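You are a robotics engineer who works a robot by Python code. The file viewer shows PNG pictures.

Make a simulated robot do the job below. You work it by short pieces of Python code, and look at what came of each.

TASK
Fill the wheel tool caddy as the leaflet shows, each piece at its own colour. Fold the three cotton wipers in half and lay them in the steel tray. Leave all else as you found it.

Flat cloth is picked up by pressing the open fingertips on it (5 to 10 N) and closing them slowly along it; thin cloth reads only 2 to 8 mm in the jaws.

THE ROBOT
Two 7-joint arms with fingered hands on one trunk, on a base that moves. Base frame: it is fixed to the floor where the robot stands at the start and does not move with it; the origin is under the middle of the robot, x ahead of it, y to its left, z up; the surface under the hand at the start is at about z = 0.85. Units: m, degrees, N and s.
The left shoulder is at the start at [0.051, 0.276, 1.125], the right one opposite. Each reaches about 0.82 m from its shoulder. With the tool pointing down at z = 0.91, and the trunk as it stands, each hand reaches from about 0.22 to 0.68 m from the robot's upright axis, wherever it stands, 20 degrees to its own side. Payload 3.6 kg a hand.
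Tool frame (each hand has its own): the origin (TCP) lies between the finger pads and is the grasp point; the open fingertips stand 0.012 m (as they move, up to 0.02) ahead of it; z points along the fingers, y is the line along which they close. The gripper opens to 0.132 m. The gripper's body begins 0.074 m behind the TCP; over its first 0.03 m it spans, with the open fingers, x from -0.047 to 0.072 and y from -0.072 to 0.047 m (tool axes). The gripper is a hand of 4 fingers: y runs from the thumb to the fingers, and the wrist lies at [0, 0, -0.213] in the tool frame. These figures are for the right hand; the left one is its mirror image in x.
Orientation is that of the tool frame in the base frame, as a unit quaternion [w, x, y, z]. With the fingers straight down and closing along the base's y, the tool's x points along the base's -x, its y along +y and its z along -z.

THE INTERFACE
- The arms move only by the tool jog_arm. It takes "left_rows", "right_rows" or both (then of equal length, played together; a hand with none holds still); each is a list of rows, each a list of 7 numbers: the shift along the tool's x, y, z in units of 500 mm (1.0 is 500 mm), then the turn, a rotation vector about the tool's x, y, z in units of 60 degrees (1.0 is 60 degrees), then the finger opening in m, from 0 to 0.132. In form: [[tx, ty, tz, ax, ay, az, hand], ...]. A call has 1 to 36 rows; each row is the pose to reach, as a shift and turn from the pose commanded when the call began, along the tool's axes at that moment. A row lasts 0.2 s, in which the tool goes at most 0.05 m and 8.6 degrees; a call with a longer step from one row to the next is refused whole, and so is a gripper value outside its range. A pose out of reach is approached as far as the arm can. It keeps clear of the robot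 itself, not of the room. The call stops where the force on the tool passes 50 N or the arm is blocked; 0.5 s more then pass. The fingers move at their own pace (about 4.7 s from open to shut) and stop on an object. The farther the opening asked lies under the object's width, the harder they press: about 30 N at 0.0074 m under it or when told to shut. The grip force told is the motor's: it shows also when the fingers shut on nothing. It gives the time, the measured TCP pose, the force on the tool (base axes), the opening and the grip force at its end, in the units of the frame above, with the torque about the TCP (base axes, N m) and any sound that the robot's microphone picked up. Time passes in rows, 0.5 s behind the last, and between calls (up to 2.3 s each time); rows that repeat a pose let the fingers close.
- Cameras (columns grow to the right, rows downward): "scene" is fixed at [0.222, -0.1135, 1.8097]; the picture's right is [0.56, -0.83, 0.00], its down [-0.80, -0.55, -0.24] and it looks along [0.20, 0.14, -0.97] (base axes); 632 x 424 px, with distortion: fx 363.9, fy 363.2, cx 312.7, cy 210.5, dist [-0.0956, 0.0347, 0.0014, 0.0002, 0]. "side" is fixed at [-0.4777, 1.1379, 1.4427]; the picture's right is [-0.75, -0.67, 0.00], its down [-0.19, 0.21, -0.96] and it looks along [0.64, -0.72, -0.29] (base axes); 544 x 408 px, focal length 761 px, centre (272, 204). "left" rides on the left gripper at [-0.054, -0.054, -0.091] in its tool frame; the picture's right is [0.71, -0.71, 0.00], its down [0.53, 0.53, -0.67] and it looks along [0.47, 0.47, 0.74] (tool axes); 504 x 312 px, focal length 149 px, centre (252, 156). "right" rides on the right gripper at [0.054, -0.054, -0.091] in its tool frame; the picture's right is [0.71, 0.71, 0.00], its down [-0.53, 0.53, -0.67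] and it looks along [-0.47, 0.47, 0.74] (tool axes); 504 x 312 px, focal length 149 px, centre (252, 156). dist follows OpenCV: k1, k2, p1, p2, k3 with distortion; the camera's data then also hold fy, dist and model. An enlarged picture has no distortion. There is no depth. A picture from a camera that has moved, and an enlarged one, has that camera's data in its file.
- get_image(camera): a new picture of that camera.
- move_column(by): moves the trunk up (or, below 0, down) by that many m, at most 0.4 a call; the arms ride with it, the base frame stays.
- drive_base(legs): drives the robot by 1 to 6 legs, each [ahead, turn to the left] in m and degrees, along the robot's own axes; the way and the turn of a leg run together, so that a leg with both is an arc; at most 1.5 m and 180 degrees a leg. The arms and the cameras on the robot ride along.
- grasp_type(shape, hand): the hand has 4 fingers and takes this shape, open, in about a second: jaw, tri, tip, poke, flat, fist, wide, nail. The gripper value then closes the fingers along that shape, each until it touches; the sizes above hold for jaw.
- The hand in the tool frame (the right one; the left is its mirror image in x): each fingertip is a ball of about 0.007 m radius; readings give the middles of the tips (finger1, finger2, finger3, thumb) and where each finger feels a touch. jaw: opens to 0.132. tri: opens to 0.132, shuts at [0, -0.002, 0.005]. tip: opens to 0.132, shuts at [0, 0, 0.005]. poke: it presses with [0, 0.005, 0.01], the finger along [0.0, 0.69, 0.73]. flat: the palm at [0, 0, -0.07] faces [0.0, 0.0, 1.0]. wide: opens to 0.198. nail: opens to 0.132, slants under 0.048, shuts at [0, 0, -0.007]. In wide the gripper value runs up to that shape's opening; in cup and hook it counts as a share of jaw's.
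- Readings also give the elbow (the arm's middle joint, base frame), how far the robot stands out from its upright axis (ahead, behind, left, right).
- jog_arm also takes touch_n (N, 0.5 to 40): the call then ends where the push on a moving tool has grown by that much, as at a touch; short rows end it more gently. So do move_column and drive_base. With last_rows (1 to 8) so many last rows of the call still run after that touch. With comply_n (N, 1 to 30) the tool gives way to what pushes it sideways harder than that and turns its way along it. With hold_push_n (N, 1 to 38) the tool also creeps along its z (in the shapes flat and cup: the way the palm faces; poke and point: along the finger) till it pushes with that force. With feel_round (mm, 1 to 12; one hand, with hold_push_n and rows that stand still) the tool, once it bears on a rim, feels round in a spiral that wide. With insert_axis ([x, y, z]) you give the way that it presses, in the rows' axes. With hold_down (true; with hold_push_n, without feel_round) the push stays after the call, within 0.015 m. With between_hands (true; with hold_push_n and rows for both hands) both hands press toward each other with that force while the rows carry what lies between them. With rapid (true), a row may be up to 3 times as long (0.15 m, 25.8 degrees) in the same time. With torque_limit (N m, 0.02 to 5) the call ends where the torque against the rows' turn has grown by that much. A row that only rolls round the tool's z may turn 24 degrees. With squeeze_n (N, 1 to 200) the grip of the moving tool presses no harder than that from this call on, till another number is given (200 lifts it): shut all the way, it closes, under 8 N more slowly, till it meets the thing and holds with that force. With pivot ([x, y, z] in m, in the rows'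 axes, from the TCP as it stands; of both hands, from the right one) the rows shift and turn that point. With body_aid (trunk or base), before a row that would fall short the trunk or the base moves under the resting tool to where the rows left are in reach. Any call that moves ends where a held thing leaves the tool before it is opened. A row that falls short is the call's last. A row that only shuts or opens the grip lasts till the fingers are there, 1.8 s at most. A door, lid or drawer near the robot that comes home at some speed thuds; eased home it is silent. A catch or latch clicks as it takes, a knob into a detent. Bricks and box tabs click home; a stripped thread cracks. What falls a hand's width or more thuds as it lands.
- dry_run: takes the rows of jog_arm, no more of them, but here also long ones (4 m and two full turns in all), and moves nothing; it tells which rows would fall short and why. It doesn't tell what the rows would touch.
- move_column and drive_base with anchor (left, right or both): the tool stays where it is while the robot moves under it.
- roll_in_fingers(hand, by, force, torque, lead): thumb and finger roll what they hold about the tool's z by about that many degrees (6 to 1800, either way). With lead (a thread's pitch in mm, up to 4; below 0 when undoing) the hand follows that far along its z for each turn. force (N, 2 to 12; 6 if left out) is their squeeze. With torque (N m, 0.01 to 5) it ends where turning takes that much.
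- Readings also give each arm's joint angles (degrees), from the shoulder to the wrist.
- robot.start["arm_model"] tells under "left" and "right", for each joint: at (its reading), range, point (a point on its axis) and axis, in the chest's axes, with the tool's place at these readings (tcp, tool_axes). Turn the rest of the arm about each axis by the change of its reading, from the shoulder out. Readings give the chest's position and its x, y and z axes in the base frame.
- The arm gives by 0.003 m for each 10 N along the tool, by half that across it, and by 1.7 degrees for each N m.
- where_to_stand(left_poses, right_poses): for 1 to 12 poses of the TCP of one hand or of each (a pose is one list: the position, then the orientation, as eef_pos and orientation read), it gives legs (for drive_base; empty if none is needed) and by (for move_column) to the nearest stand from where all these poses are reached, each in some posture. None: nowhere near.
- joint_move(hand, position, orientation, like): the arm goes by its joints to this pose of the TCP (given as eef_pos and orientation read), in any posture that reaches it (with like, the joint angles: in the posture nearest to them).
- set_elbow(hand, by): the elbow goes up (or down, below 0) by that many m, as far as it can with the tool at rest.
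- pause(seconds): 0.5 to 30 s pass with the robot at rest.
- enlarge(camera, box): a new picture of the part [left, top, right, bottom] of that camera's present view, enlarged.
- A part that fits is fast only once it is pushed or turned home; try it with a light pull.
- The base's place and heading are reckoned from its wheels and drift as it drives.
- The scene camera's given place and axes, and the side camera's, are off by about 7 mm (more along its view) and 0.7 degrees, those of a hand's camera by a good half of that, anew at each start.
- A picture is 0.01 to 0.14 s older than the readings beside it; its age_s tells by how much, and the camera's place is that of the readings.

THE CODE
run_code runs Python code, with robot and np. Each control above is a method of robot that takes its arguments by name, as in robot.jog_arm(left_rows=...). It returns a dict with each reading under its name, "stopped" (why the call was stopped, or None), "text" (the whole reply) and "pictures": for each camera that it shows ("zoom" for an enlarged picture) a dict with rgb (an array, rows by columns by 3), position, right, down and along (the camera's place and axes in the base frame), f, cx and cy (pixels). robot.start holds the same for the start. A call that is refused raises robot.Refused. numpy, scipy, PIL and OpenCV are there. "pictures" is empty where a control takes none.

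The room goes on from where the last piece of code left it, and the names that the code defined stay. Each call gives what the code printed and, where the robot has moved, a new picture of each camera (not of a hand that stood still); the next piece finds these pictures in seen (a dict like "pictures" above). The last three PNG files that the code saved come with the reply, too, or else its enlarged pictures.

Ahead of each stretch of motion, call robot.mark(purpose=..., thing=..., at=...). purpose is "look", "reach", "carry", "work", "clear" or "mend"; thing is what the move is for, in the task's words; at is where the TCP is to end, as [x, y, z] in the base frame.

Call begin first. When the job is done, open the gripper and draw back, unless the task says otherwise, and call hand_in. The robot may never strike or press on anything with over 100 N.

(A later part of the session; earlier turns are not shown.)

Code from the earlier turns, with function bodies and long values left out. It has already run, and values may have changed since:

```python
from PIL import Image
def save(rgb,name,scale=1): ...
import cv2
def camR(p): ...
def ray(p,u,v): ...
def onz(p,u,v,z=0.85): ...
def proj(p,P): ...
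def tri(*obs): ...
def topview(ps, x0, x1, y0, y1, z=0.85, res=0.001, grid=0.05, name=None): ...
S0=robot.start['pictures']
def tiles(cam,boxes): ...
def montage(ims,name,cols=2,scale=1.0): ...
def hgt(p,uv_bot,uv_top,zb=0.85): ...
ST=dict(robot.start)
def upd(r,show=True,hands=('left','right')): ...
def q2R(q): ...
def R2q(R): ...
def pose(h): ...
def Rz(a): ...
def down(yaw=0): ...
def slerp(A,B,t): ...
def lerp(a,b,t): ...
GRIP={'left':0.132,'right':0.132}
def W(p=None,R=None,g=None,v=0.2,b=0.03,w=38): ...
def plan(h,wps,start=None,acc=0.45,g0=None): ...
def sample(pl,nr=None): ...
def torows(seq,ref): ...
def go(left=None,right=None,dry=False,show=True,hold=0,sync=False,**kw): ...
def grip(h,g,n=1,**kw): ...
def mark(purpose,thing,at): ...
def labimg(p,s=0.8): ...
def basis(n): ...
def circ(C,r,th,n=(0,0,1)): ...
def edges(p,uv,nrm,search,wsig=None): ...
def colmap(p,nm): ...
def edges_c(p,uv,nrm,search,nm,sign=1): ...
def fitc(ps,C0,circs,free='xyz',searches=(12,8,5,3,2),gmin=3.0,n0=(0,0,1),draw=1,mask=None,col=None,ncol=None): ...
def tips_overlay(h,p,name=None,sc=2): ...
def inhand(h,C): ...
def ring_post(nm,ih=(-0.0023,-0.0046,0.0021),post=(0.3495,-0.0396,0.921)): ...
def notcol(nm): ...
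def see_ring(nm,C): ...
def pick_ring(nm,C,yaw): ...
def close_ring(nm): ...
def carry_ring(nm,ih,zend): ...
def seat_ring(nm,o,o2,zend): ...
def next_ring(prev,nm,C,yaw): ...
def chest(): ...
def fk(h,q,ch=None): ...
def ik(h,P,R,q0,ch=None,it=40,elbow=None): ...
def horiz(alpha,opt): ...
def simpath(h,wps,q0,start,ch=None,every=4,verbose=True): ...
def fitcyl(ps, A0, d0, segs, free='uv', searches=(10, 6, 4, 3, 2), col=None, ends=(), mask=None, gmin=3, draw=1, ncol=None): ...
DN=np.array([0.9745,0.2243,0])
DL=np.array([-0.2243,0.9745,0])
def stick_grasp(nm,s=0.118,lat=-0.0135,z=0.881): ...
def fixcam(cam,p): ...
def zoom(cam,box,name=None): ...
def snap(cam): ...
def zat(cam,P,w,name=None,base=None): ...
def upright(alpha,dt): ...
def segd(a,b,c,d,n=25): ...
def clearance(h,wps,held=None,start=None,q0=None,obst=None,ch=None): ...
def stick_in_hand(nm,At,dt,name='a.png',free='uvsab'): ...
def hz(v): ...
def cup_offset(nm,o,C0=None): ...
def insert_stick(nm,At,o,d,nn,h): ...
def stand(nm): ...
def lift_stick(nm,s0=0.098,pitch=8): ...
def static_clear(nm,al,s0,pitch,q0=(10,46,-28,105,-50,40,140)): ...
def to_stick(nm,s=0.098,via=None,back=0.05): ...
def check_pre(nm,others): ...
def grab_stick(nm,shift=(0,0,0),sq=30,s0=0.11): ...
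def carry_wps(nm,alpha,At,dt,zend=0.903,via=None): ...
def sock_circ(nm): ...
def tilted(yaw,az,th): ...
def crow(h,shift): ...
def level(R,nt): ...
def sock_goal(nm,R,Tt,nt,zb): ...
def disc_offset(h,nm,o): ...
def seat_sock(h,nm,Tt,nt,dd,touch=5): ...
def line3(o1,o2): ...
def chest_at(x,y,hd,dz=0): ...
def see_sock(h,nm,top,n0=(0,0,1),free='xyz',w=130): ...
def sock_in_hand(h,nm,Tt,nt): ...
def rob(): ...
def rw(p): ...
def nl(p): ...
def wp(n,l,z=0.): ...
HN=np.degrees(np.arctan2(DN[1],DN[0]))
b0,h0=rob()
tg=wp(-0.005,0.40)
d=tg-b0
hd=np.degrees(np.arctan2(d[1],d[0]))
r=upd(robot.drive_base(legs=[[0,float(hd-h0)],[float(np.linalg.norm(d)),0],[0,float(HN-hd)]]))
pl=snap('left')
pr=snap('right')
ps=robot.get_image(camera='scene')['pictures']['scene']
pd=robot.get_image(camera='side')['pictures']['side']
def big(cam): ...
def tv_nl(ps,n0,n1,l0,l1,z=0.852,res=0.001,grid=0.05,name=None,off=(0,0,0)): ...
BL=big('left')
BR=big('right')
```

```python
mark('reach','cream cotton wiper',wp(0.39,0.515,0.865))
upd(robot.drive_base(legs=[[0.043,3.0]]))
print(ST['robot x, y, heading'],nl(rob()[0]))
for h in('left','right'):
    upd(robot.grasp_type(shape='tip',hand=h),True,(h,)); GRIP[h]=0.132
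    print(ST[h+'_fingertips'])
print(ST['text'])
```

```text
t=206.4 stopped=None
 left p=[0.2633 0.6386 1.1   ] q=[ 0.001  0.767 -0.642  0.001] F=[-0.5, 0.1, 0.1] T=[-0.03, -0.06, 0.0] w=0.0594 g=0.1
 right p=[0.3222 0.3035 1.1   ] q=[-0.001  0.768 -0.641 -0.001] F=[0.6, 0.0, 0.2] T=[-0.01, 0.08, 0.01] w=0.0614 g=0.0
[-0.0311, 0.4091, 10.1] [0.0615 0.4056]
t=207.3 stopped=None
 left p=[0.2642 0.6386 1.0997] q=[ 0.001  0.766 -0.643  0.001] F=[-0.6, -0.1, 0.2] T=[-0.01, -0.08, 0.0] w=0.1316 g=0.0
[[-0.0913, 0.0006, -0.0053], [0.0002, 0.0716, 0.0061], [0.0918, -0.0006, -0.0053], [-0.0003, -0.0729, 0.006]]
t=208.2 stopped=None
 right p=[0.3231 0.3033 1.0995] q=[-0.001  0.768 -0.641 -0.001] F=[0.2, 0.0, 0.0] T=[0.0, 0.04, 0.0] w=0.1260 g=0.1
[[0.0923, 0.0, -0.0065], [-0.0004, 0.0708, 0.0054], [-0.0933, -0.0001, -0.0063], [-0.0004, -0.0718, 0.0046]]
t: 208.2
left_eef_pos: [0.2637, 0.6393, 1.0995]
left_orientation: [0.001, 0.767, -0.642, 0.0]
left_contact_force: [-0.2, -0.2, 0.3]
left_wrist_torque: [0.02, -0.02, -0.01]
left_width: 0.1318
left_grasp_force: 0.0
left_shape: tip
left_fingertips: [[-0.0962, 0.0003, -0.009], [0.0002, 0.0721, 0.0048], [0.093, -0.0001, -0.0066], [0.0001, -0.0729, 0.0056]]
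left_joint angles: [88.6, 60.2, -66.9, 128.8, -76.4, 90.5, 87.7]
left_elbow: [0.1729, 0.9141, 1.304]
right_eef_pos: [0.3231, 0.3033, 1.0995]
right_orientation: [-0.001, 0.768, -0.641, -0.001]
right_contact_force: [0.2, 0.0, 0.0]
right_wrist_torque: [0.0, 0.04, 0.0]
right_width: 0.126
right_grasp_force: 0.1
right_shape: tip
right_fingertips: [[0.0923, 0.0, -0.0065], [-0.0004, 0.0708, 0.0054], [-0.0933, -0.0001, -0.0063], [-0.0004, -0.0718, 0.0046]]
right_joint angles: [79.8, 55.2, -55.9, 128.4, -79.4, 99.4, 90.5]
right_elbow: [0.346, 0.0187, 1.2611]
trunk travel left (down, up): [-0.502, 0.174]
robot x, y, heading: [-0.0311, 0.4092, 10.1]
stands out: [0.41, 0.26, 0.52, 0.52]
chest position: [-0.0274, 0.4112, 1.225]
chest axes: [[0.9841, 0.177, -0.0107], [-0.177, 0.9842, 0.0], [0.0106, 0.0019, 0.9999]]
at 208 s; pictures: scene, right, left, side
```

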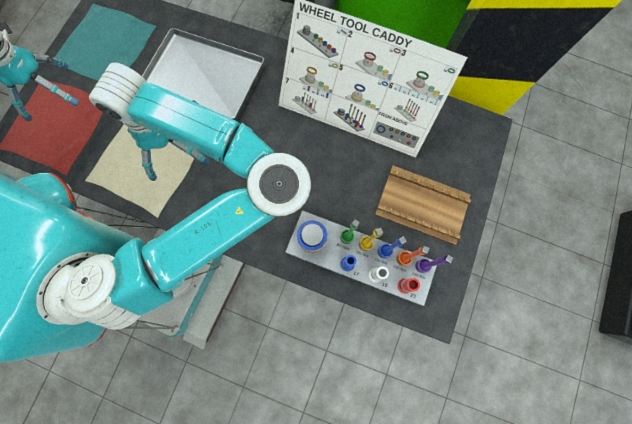

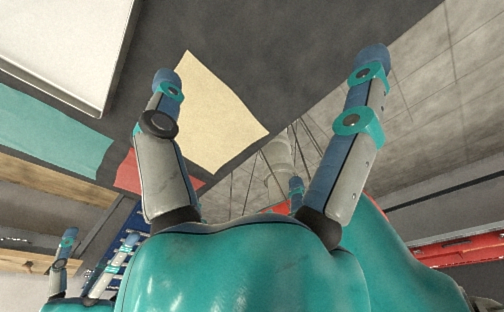

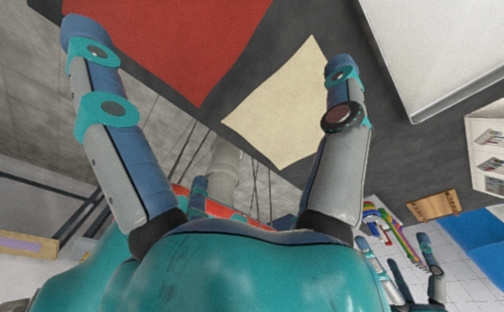

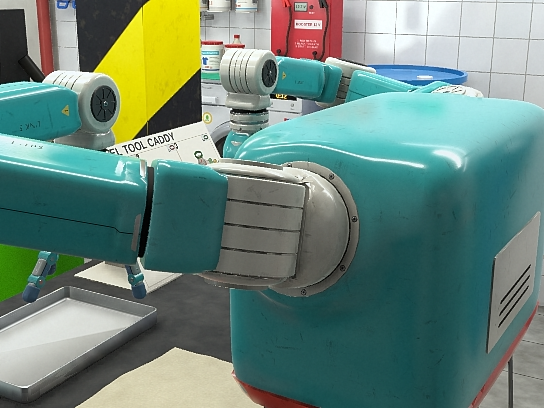

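```python
BL=big('left');BR=big('right')
a=tv_nl(BL,0.2,0.85,0.15,0.65,res=0.0008);b=tv_nl(BR,0.2,0.85,0.15,0.65,res=0.0008)
montage([a,b],'a.png',2,1.0)
a=tv_nl(BL,0.5,0.85,0.15,0.65,res=0.0008,z=0.88);b=tv_nl(BR,0.5,0.85,0.15,0.65,res=0.0008,z=0.88)
montage([a,b],'b.png',2,1.0)
zat('right',wp(0.38,0.40,0.852),150,'c.png')
```

```text
at 208 s; pictures: a.png, b.png, c.png
```

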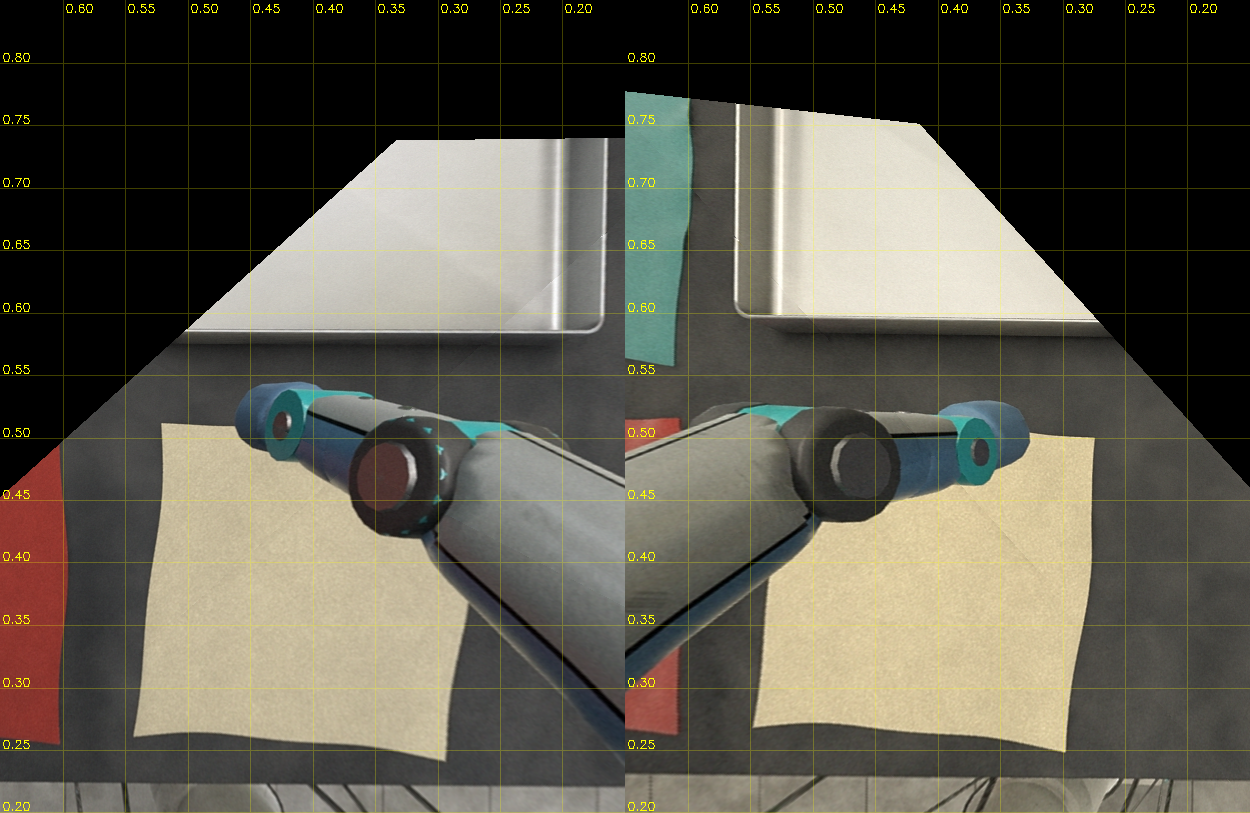

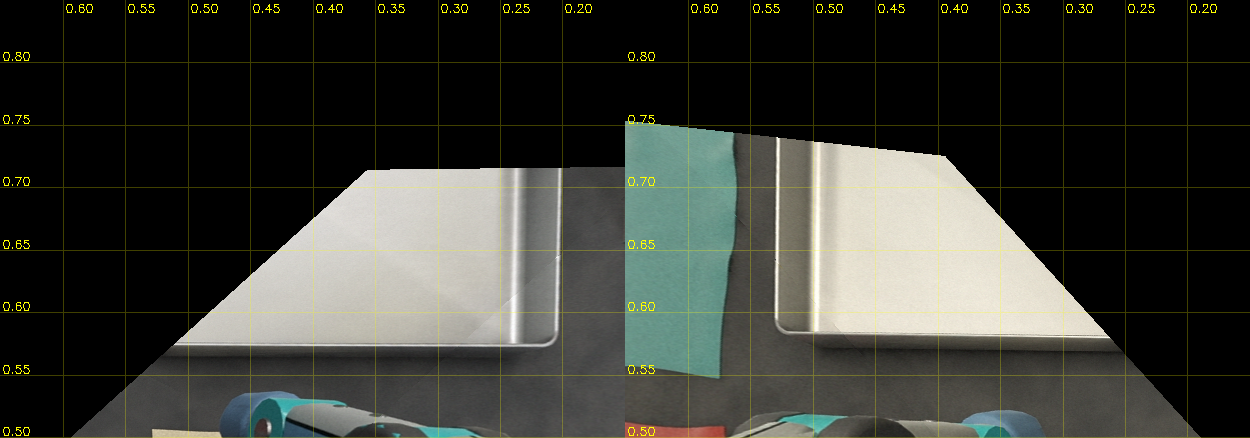

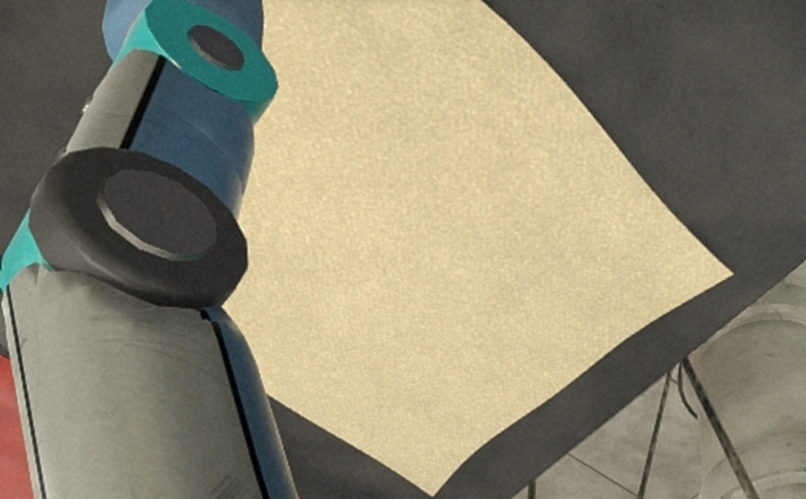

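```python
print((pose('left')[1]*down(100.1).inv()).magnitude()*57.3)
PL=wp(0.385,0.511,0.872);PR=wp(0.3755,0.295,0.872)
for dy in (0,6,-6):
    Rp=down(98.2+dy)
    go(left=[W(PL,Rp,0.05)],right=[W(PR,Rp,0.05)],dry=True)
Rt=tilted(HN+90,HN,35);print(Rt.apply([0,0,1]),Rt.apply([0,1,0]))
Rp=down(98.2)
go(left=[W(PL+[0,0,0.15],Rp,0),W(wp(0.765,0.363+0.11,0.99),Rt,0),W(wp(0.655,0.363+0.11,0.88),tilted(HN+90,HN,25),0)],
   right=[W(PR+[0,0,0.15],Rp,0),W(wp(0.774,0.368-0.11,0.99),Rt,0),W(wp(0.664,0.368-0.11,0.88),tilted(HN+90,HN,25),0)],dry=True,sync=True)
```

```text
0.12118982756733569
8 rows: every row is in reach
left fingertips at the last pose, as now bent (base frame): [[0.247, 0.679, 0.881], [0.19, 0.574, 0.867], [0.274, 0.492, 0.879], [0.333, 0.594, 0.867]]
right fingertips at the last pose, as now bent (base frame): [[0.314, 0.28, 0.878], [0.23, 0.361, 0.867], [0.287, 0.463, 0.878], [0.372, 0.382, 0.867]]
8 rows: every row is in reach
left fingertips at the last pose, as now bent (base frame): [[0.238, 0.677, 0.881], [0.191, 0.566, 0.867], [0.284, 0.494, 0.879], [0.332, 0.602, 0.867]]
right fingertips at the last pose, as now bent (base frame): [[0.323, 0.282, 0.878], [0.232, 0.354, 0.867], [0.278, 0.462, 0.878], [0.37, 0.389, 0.867]]
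8 rows: every row is in reach
left fingertips at the last pose, as now bent (base frame): [[0.257, 0.68, 0.881], [0.189, 0.581, 0.867], [0.265, 0.491, 0.879], [0.334, 0.587, 0.867]]
right fingertips at the last pose, as now bent (base frame): [[0.304, 0.279, 0.878], [0.229, 0.369, 0.867], [0.297, 0.464, 0.878], [0.372, 0.374, 0.867]]
[ 0.559   0.1287 -0.8192] [-0.7983 -0.1837 -0.5736]
18 rows: every row is in reach
left fingertips at the last pose, as now bent (base frame): [[0.507, 0.7, 0.888], [0.471, 0.593, 0.845], [0.551, 0.516, 0.886], [0.599, 0.623, 0.907]]
right fingertips at the last pose, as now bent (base frame): [[0.608, 0.31, 0.886], [0.529, 0.386, 0.846], [0.566, 0.49, 0.886], [0.655, 0.415, 0.906]]
at 208 s; pictures: scene, side
```

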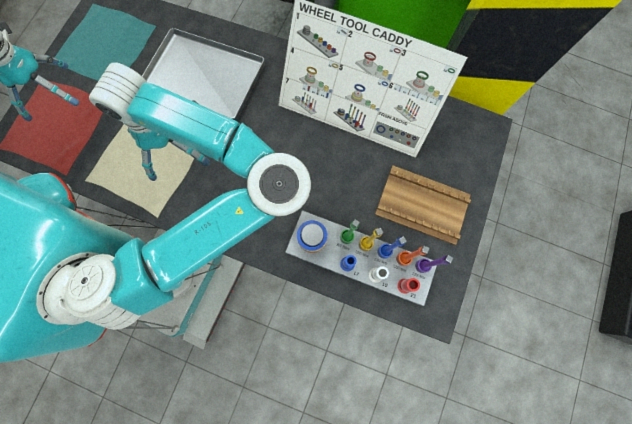

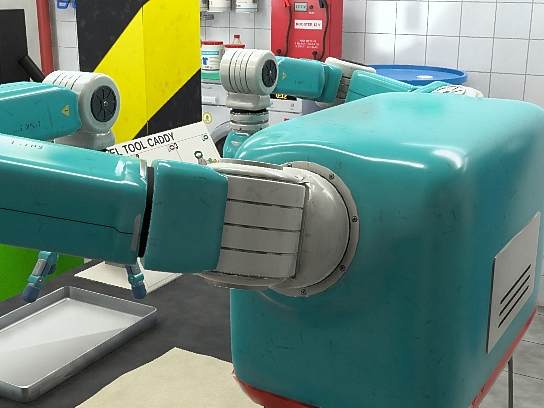

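```python
Rp=down(98.2)
PL=wp(0.385,0.511,0.873);PR=wp(0.3755,0.295,0.873)
mark('reach','cream cotton wiper',PL)
go(left=[W(PL+[0,0,0.05],Rp,0.062,v=0.11),W(PL,Rp,0.05,v=0.07)],right=[W(PR+[0,0,0.05],Rp,0.062,v=0.11),W(PR,Rp,0.05,v=0.07)],sync=True)
print(ST['left_fingertips'],ST['right_fingertips'])
```

```text
t=211.9 stopped=None
 left p=[0.2612 0.5842 0.873 ] q=[ 0.     0.756 -0.654  0.   ] F=[-0.5, 0.0, 0.1] T=[-0.01, -0.05, 0.01] w=0.0499 g=0.1
 right p=[0.3007 0.3712 0.8735] q=[ 0.001  0.757 -0.653 -0.001] F=[0.2, -0.2, 0.1] T=[0.01, 0.02, 0.0] w=0.0506 g=0.1
 extra {"left joints allow a turn about the tool's z of": [280.0, -100.0], "right joints allow a turn about the tool's z of": [90.0, -280.0]}
[[-0.0953, 0.0, -0.0075], [0.0001, 0.0309, 0.0036], [0.0965, 0.0, -0.0093], [-0.0003, -0.0318, 0.005]] [[0.0958, 0.0002, -0.0113], [0.0006, 0.0316, 0.0049], [-0.0919, -0.0008, -0.0041], [-0.0004, -0.0321, 0.0053]]
at 212 s; pictures: scene, right, left, side
```

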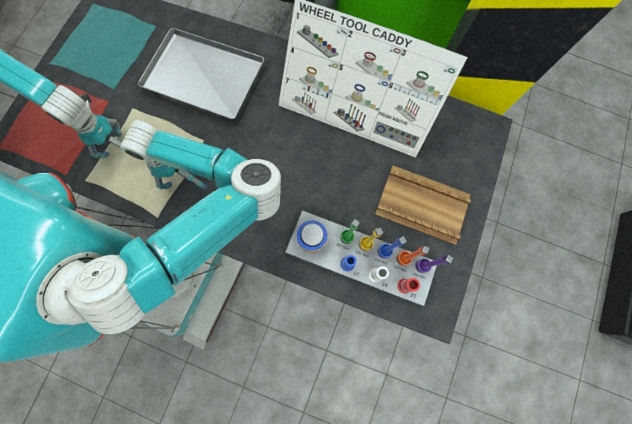

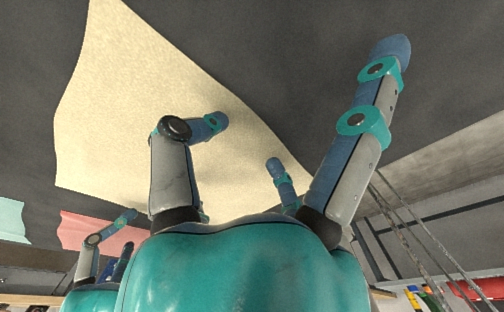

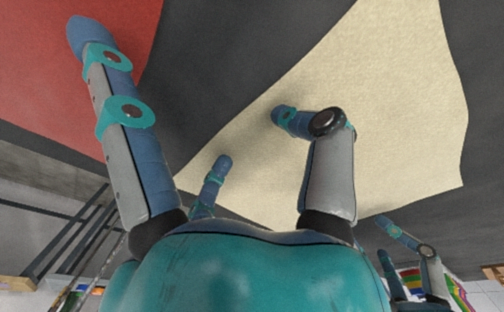

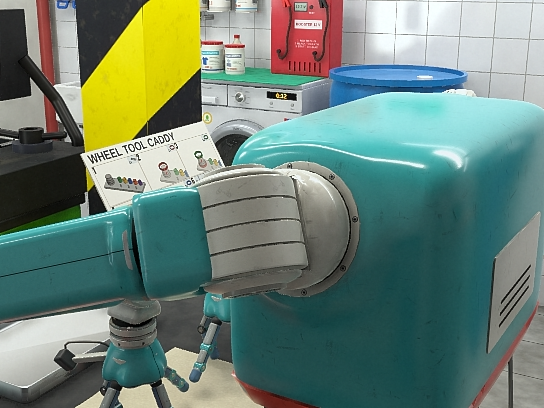

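```python
def tipsw(h):
    P,R=pose(h); return P+R.apply(np.array(ST[h+'_fingertips']))
def tvh(h,n0,n1,l0,l1,z=0.853,res=0.0006):
    B=big(h); im=tv_nl(B,n0,n1,l0,l1,z=z,res=res)
    for t in list(tipsw(h))+[pose(h)[0]]:
        n,l=nl(t); cv2.circle(im,(int((l1-l)/res),int((n1-n)/res)),5,(255,0,255),1)
    return im
a=tvh('left',0.22,0.56,0.25,0.62);b=tvh('right',0.22,0.56,0.2,0.57)
montage([a,b],'a.png',2,1.0)
```

```text
at 212 s; pictures: a.png
```

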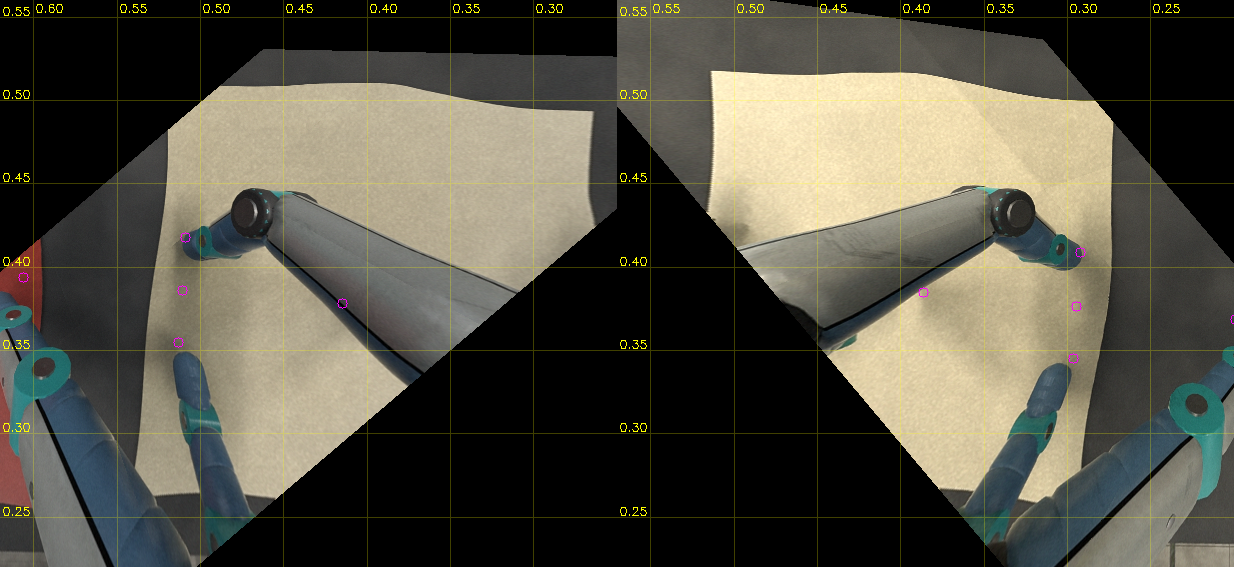

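```python
mark('work','cream cotton wiper',wp(0.385,0.511,0.863))
rows=[[0,0,0.003/0.5,0,0,0,0.05]]+[[0,0,0.005/0.5,0,0,0,0.05]]*5
r=upd(robot.jog_arm(left_rows=rows,right_rows=rows,hold_push_n=7,squeeze_n=200))
print(r['text'])
```

```text
t=213.6 stopped=None
 left p=[0.2608 0.5842 0.8659] q=[-0.001  0.756 -0.655  0.   ] F=[-1.0, 1.9, 6.8] T=[0.05, -0.08, -0.02] w=0.0499 g=0.1
 right p=[0.3002 0.3713 0.8627] q=[ 0.     0.757 -0.653  0.   ] F=[-0.1, -2.0, 8.0] T=[-0.04, 0.09, 0.0] w=0.0499 g=0.1
 extra {'left_mean force': [-0.92, 1.83, 7.87], 'right_mean force': [0.31, -1.99, 6.36], "left joints allow a turn about the tool's z of": [280.0, -100.0], "right joints allow a turn about the tool's z of": [100.0, -280.0]}
t: 213.6
left_eef_pos: [0.2608, 0.5842, 0.8659]
left_orientation: [-0.001, 0.756, -0.655, 0.0]
left_contact_force: [-1.0, 1.9, 6.8]
left_mean force: [-0.92, 1.83, 7.87]
left_wrist_torque: [0.05, -0.08, -0.02]
left_width: 0.0499
left_grasp_force: 0.1
left_shape: tip
left_fingertips: [[-0.0953, 0.0, -0.0075], [0.0001, 0.0309, 0.0036], [0.0965, 0.0, -0.0093], [-0.0003, -0.0318, 0.005]]
left_joint angles: [67.9, 39.3, -87.8, 118.9, -113.3, 77.4, 93.8]
left_elbow: [0.2118, 0.8589, 1.1549]
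right_eef_pos: [0.3002, 0.3713, 0.8627]
right_orientation: [0.0, 0.757, -0.653, 0.0]
right_contact_force: [-0.1, -2.0, 8.0]
right_mean force: [0.31, -1.99, 6.36]
right_wrist_torque: [-0.04, 0.09, 0.0]
right_width: 0.0499
right_grasp_force: 0.1
right_shape: tip
right_fingertips: [[0.0958, 0.0002, -0.0113], [0.0006, 0.0316, 0.0049], [-0.0919, -0.0008, -0.0041], [-0.0001, -0.0305, 0.0053]]
right_joint angles: [61.0, 34.4, -80.0, 115.8, -116.5, 85.1, 95.3]
right_elbow: [0.342, 0.088, 1.115]
left joints allow a turn about the tool's z of: [280.0, -100.0]
right joints allow a turn about the tool's z of: [100.0, -280.0]
trunk travel left (down, up): [-0.502, 0.174]
robot x, y, heading: [-0.0311, 0.4091, 10.2]
stands out: [0.4, 0.26, 0.47, 0.44]
chest position: [-0.0284, 0.4111, 1.2247]
chest axes: [[0.984, 0.178, -0.0098], [-0.178, 0.984, 0.0], [0.0097, 0.0018, 1.0]]
at 214 s; pictures: scene, right, left, side
```

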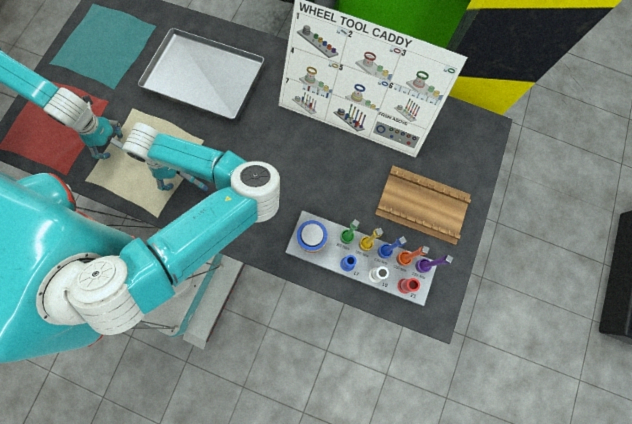

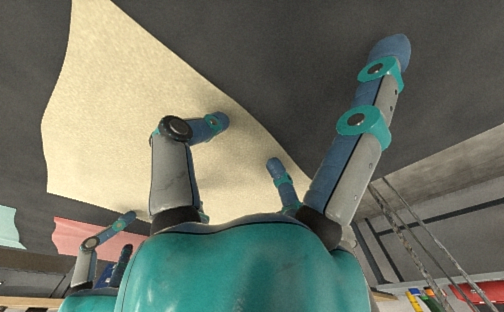

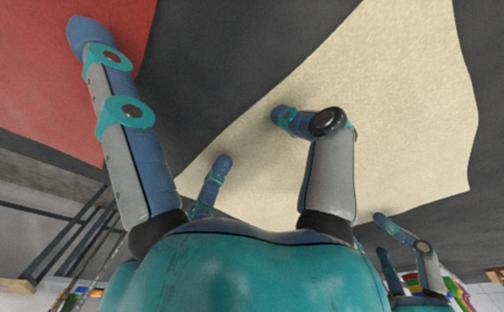

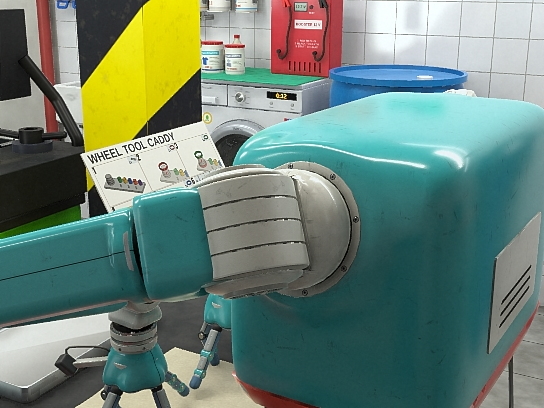

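```python
rows=[[0,0,0,0,0,0,g] for g in (0.045,0.040,0.035,0.030,0.025,0.020,0.015,0.0,0.0)]
r=upd(robot.jog_arm(left_rows=rows,right_rows=rows,hold_push_n=7)); GRIP['left']=GRIP['right']=0.0
print(r['text'])
zoom('left',[150,50,370,230],'a.png');zoom('right',[134,50,354,230],'b.png')
```

```text
t=214.7 stopped=stopped in row 1 (left hand): the held thing left the tool; the commanded pose is now the measured one
 left p=[0.2597 0.5835 0.8646] q=[-0.001  0.756 -0.654  0.001] F=[-2.4, -0.6, 6.7] T=[0.06, -0.14, 0.0] w=0.0414 g=0.1
 right p=[0.2987 0.3714 0.8615] q=[ 0.     0.757 -0.653 -0.001] F=[-0.5, -0.5, 4.2] T=[0.05, 0.0, 0.0] w=0.0745 g=0.1
 extra {"left joints allow a turn about the tool's z of": [280.0, -100.0], "right joints allow a turn about the tool's z of": [100.0, -280.0], 'stopped in row 1 (left hand)': 'the held thing left the tool; the commanded pose is now the measured one'}
t: 214.7
left_eef_pos: [0.2597, 0.5835, 0.8646]
left_orientation: [-0.001, 0.756, -0.654, 0.001]
left_contact_force: [-2.4, -0.6, 6.7]
left_wrist_torque: [0.06, -0.14, 0.0]
left_width: 0.0414
left_grasp_force: 0.1
left_shape: tip
left_fingertips: [[-0.0953, 0.0, -0.0075], [0.0002, 0.0248, 0.004], [0.0958, 0.0005, -0.0087], [-0.0001, -0.024, 0.0044]]
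left_joint angles: [67.7, 39.2, -87.9, 118.9, -113.5, 77.2, 94.0]
left_elbow: [0.2119, 0.8589, 1.1539]
right_eef_pos: [0.2987, 0.3714, 0.8615]
right_orientation: [0.0, 0.757, -0.653, -0.001]
right_contact_force: [-0.5, -0.5, 4.2]
right_wrist_torque: [0.05, 0.0, 0.0]
right_width: 0.0745
right_grasp_force: 0.1
right_shape: tip
right_fingertips: [[0.0915, 0.0005, -0.0062], [-0.0004, 0.0252, 0.0037], [-0.0943, 0.0, -0.0069], [0.0, -0.0254, 0.0041]]
right_joint angles: [60.9, 34.4, -80.1, 115.9, -116.7, 85.0, 95.3]
right_elbow: [0.3422, 0.0879, 1.1139]
left joints allow a turn about the tool's z of: [280.0, -100.0]
right joints allow a turn about the tool's z of: [100.0, -280.0]
trunk travel left (down, up): [-0.502, 0.174]
robot x, y, heading: [-0.0311, 0.4091, 10.2]
stands out: [0.4, 0.26, 0.47, 0.44]
chest position: [-0.0285, 0.4111, 1.2248]
chest axes: [[0.984, 0.178, -0.0098], [-0.178, 0.984, 0.0], [0.0097, 0.0018, 1.0]]
stopped in row 1 (left hand): the held thing left the tool; the commanded pose is now the measured one
at 215 s; pictures: scene, side, a.png, b.png
```

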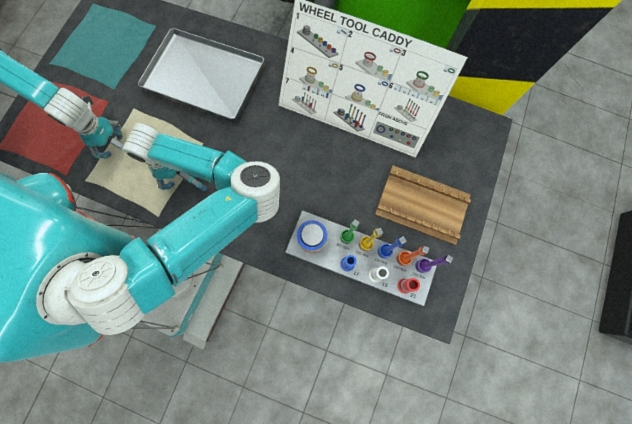

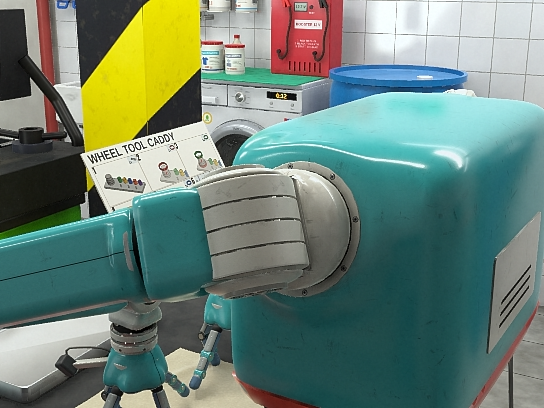

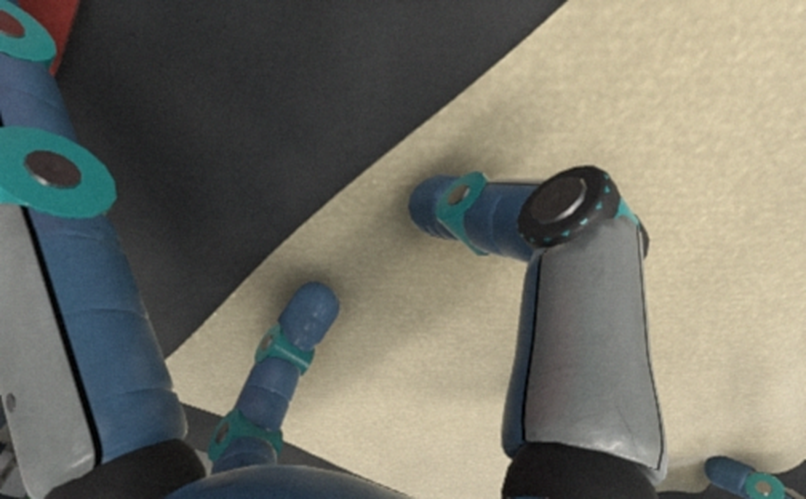

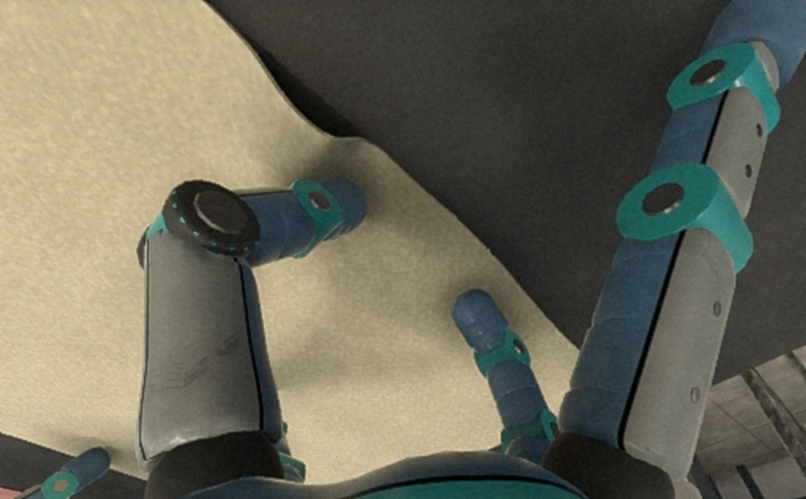

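```python
a=tvh('left',0.22,0.56,0.25,0.62);b=tvh('right',0.22,0.56,0.2,0.57)
montage([a,b],'a.png',2,1.0)
zoom('left',[200,100,320,175],'b.png');zoom('right',[184,60,320,175],'c.png')
```

```text
at 215 s; pictures: a.png, b.png, c.png
```

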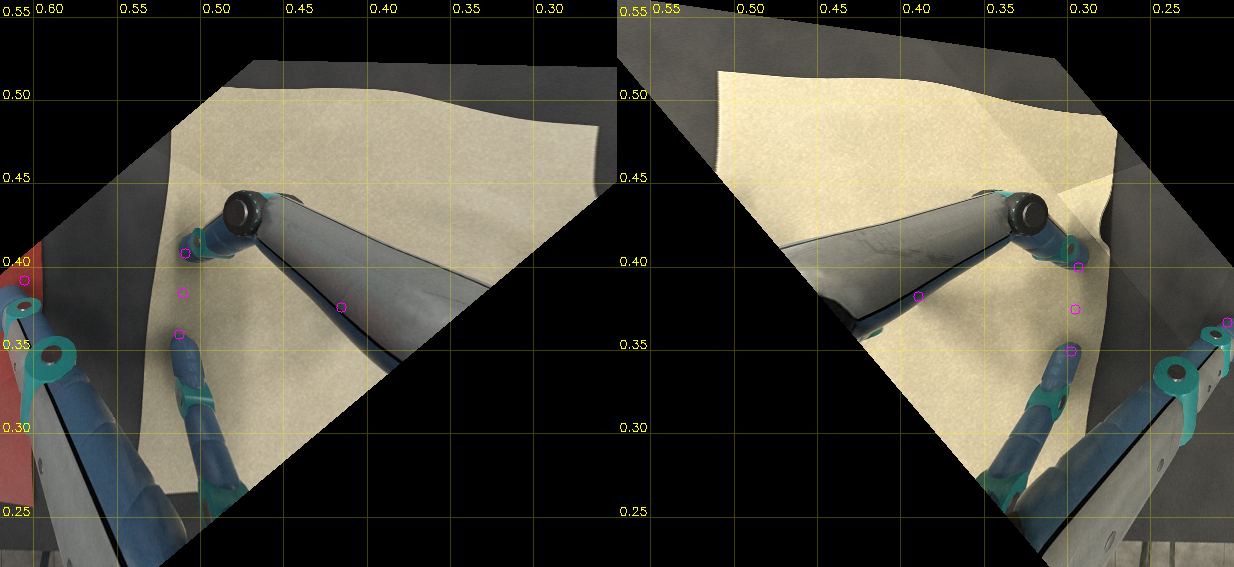

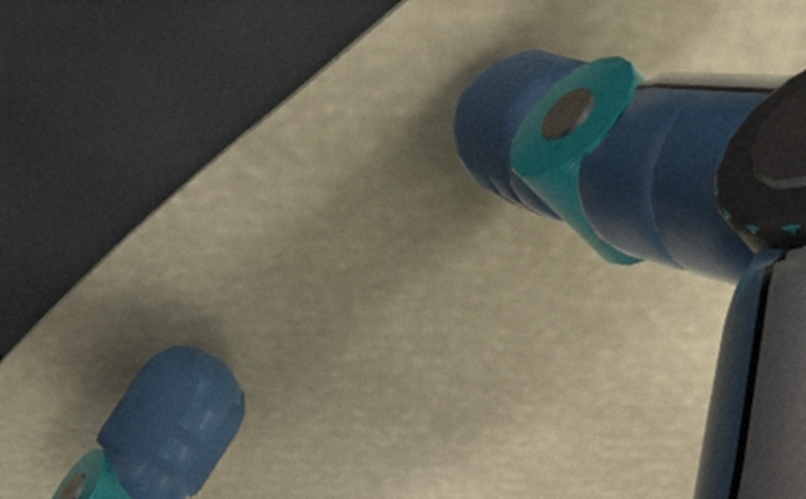

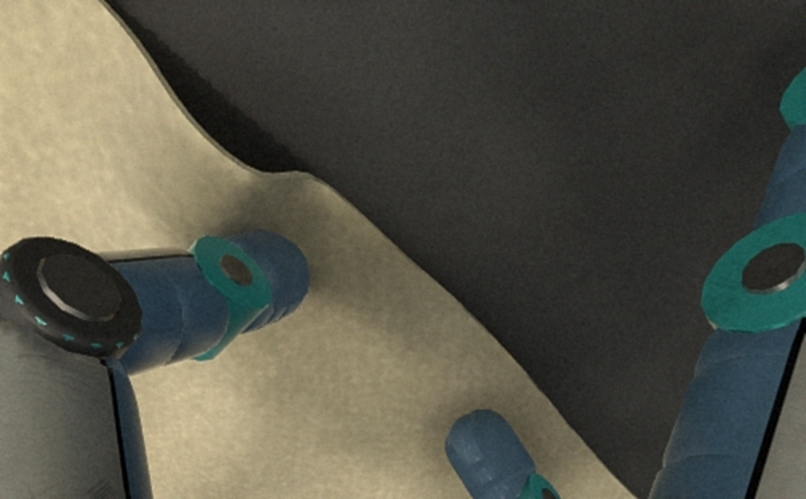

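```python
rows=[[0,0,0,0,0,0,g] for g in (0.030,0.024,0.018,0.0,0.0)]
r=upd(robot.jog_arm(left_rows=rows,right_rows=rows,hold_push_n=7)); GRIP['left']=GRIP['right']=0.0
print(r['text'])
zoom('left',[150,50,370,230],'a.png');zoom('right',[134,50,354,230],'b.png')
a=tvh('left',0.22,0.56,0.25,0.62);b=tvh('right',0.22,0.56,0.2,0.57)
montage([a,b],'c.png',2,1.0)
```

```text
t=235.5 stopped=None
 left p=[0.2611 0.5837 0.8659] q=[ 0.     0.756 -0.654  0.001] F=[0.7, -0.1, 5.6] T=[0.02, -0.07, 0.0] w=0.0463 g=0.1
 right p=[0.3006 0.3717 0.8625] q=[ 0.     0.757 -0.653 -0.001] F=[1.3, -0.2, 6.5] T=[-0.01, 0.08, 0.0] w=0.0464 g=0.0
 extra {'left_mean force': [-0.01, 0.08, 6.99], 'right_mean force': [1.93, -0.33, 7.0], "left joints allow a turn about the tool's z of": [280.0, -100.0], "right joints allow a turn about the tool's z of": [100.0, -280.0]}
t: 235.5
left_eef_pos: [0.2611, 0.5837, 0.8659]
left_orientation: [0.0, 0.756, -0.654, 0.001]
left_contact_force: [0.7, -0.1, 5.6]
left_mean force: [-0.01, 0.08, 6.99]
left_wrist_torque: [0.02, -0.07, 0.0]
left_width: 0.0463
left_grasp_force: 0.1
left_shape: tip
left_fingertips: [[-0.0953, 0.0, -0.0075], [0.0001, 0.0292, 0.0053], [0.0958, 0.0005, -0.0087], [0.0, -0.0292, 0.0046]]
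left_joint angles: [67.6, 39.3, -87.4, 118.9, -113.4, 77.6, 93.7]
left_elbow: [0.2109, 0.8599, 1.153]
right_eef_pos: [0.3006, 0.3717, 0.8625]
right_orientation: [0.0, 0.757, -0.653, -0.001]
right_contact_force: [1.3, -0.2, 6.5]
right_mean force: [1.93, -0.33, 7.0]
right_wrist_torque: [-0.01, 0.08, 0.0]
right_width: 0.0464
right_grasp_force: 0.0
right_shape: tip
right_fingertips: [[0.0927, -0.0007, -0.0055], [0.0006, 0.0292, 0.0054], [-0.0932, 0.0001, -0.0057], [0.0004, -0.0293, 0.0051]]
right_joint angles: [60.9, 34.4, -79.8, 115.8, -116.5, 85.2, 95.2]
right_elbow: [0.3418, 0.087, 1.114]
left joints allow a turn about the tool's z of: [280.0, -100.0]
right joints allow a turn about the tool's z of: [100.0, -280.0]
trunk travel left (down, up): [-0.502, 0.174]
robot x, y, heading: [-0.0311, 0.4091, 10.1]
stands out: [0.4, 0.26, 0.47, 0.44]
chest position: [-0.0279, 0.4112, 1.2247]
chest axes: [[0.984, 0.1779, -0.0103], [-0.1779, 0.9841, 0.0], [0.0101, 0.0018, 0.9999]]
at 236 s; pictures: scene, side, a.png, b.png, c.png
```

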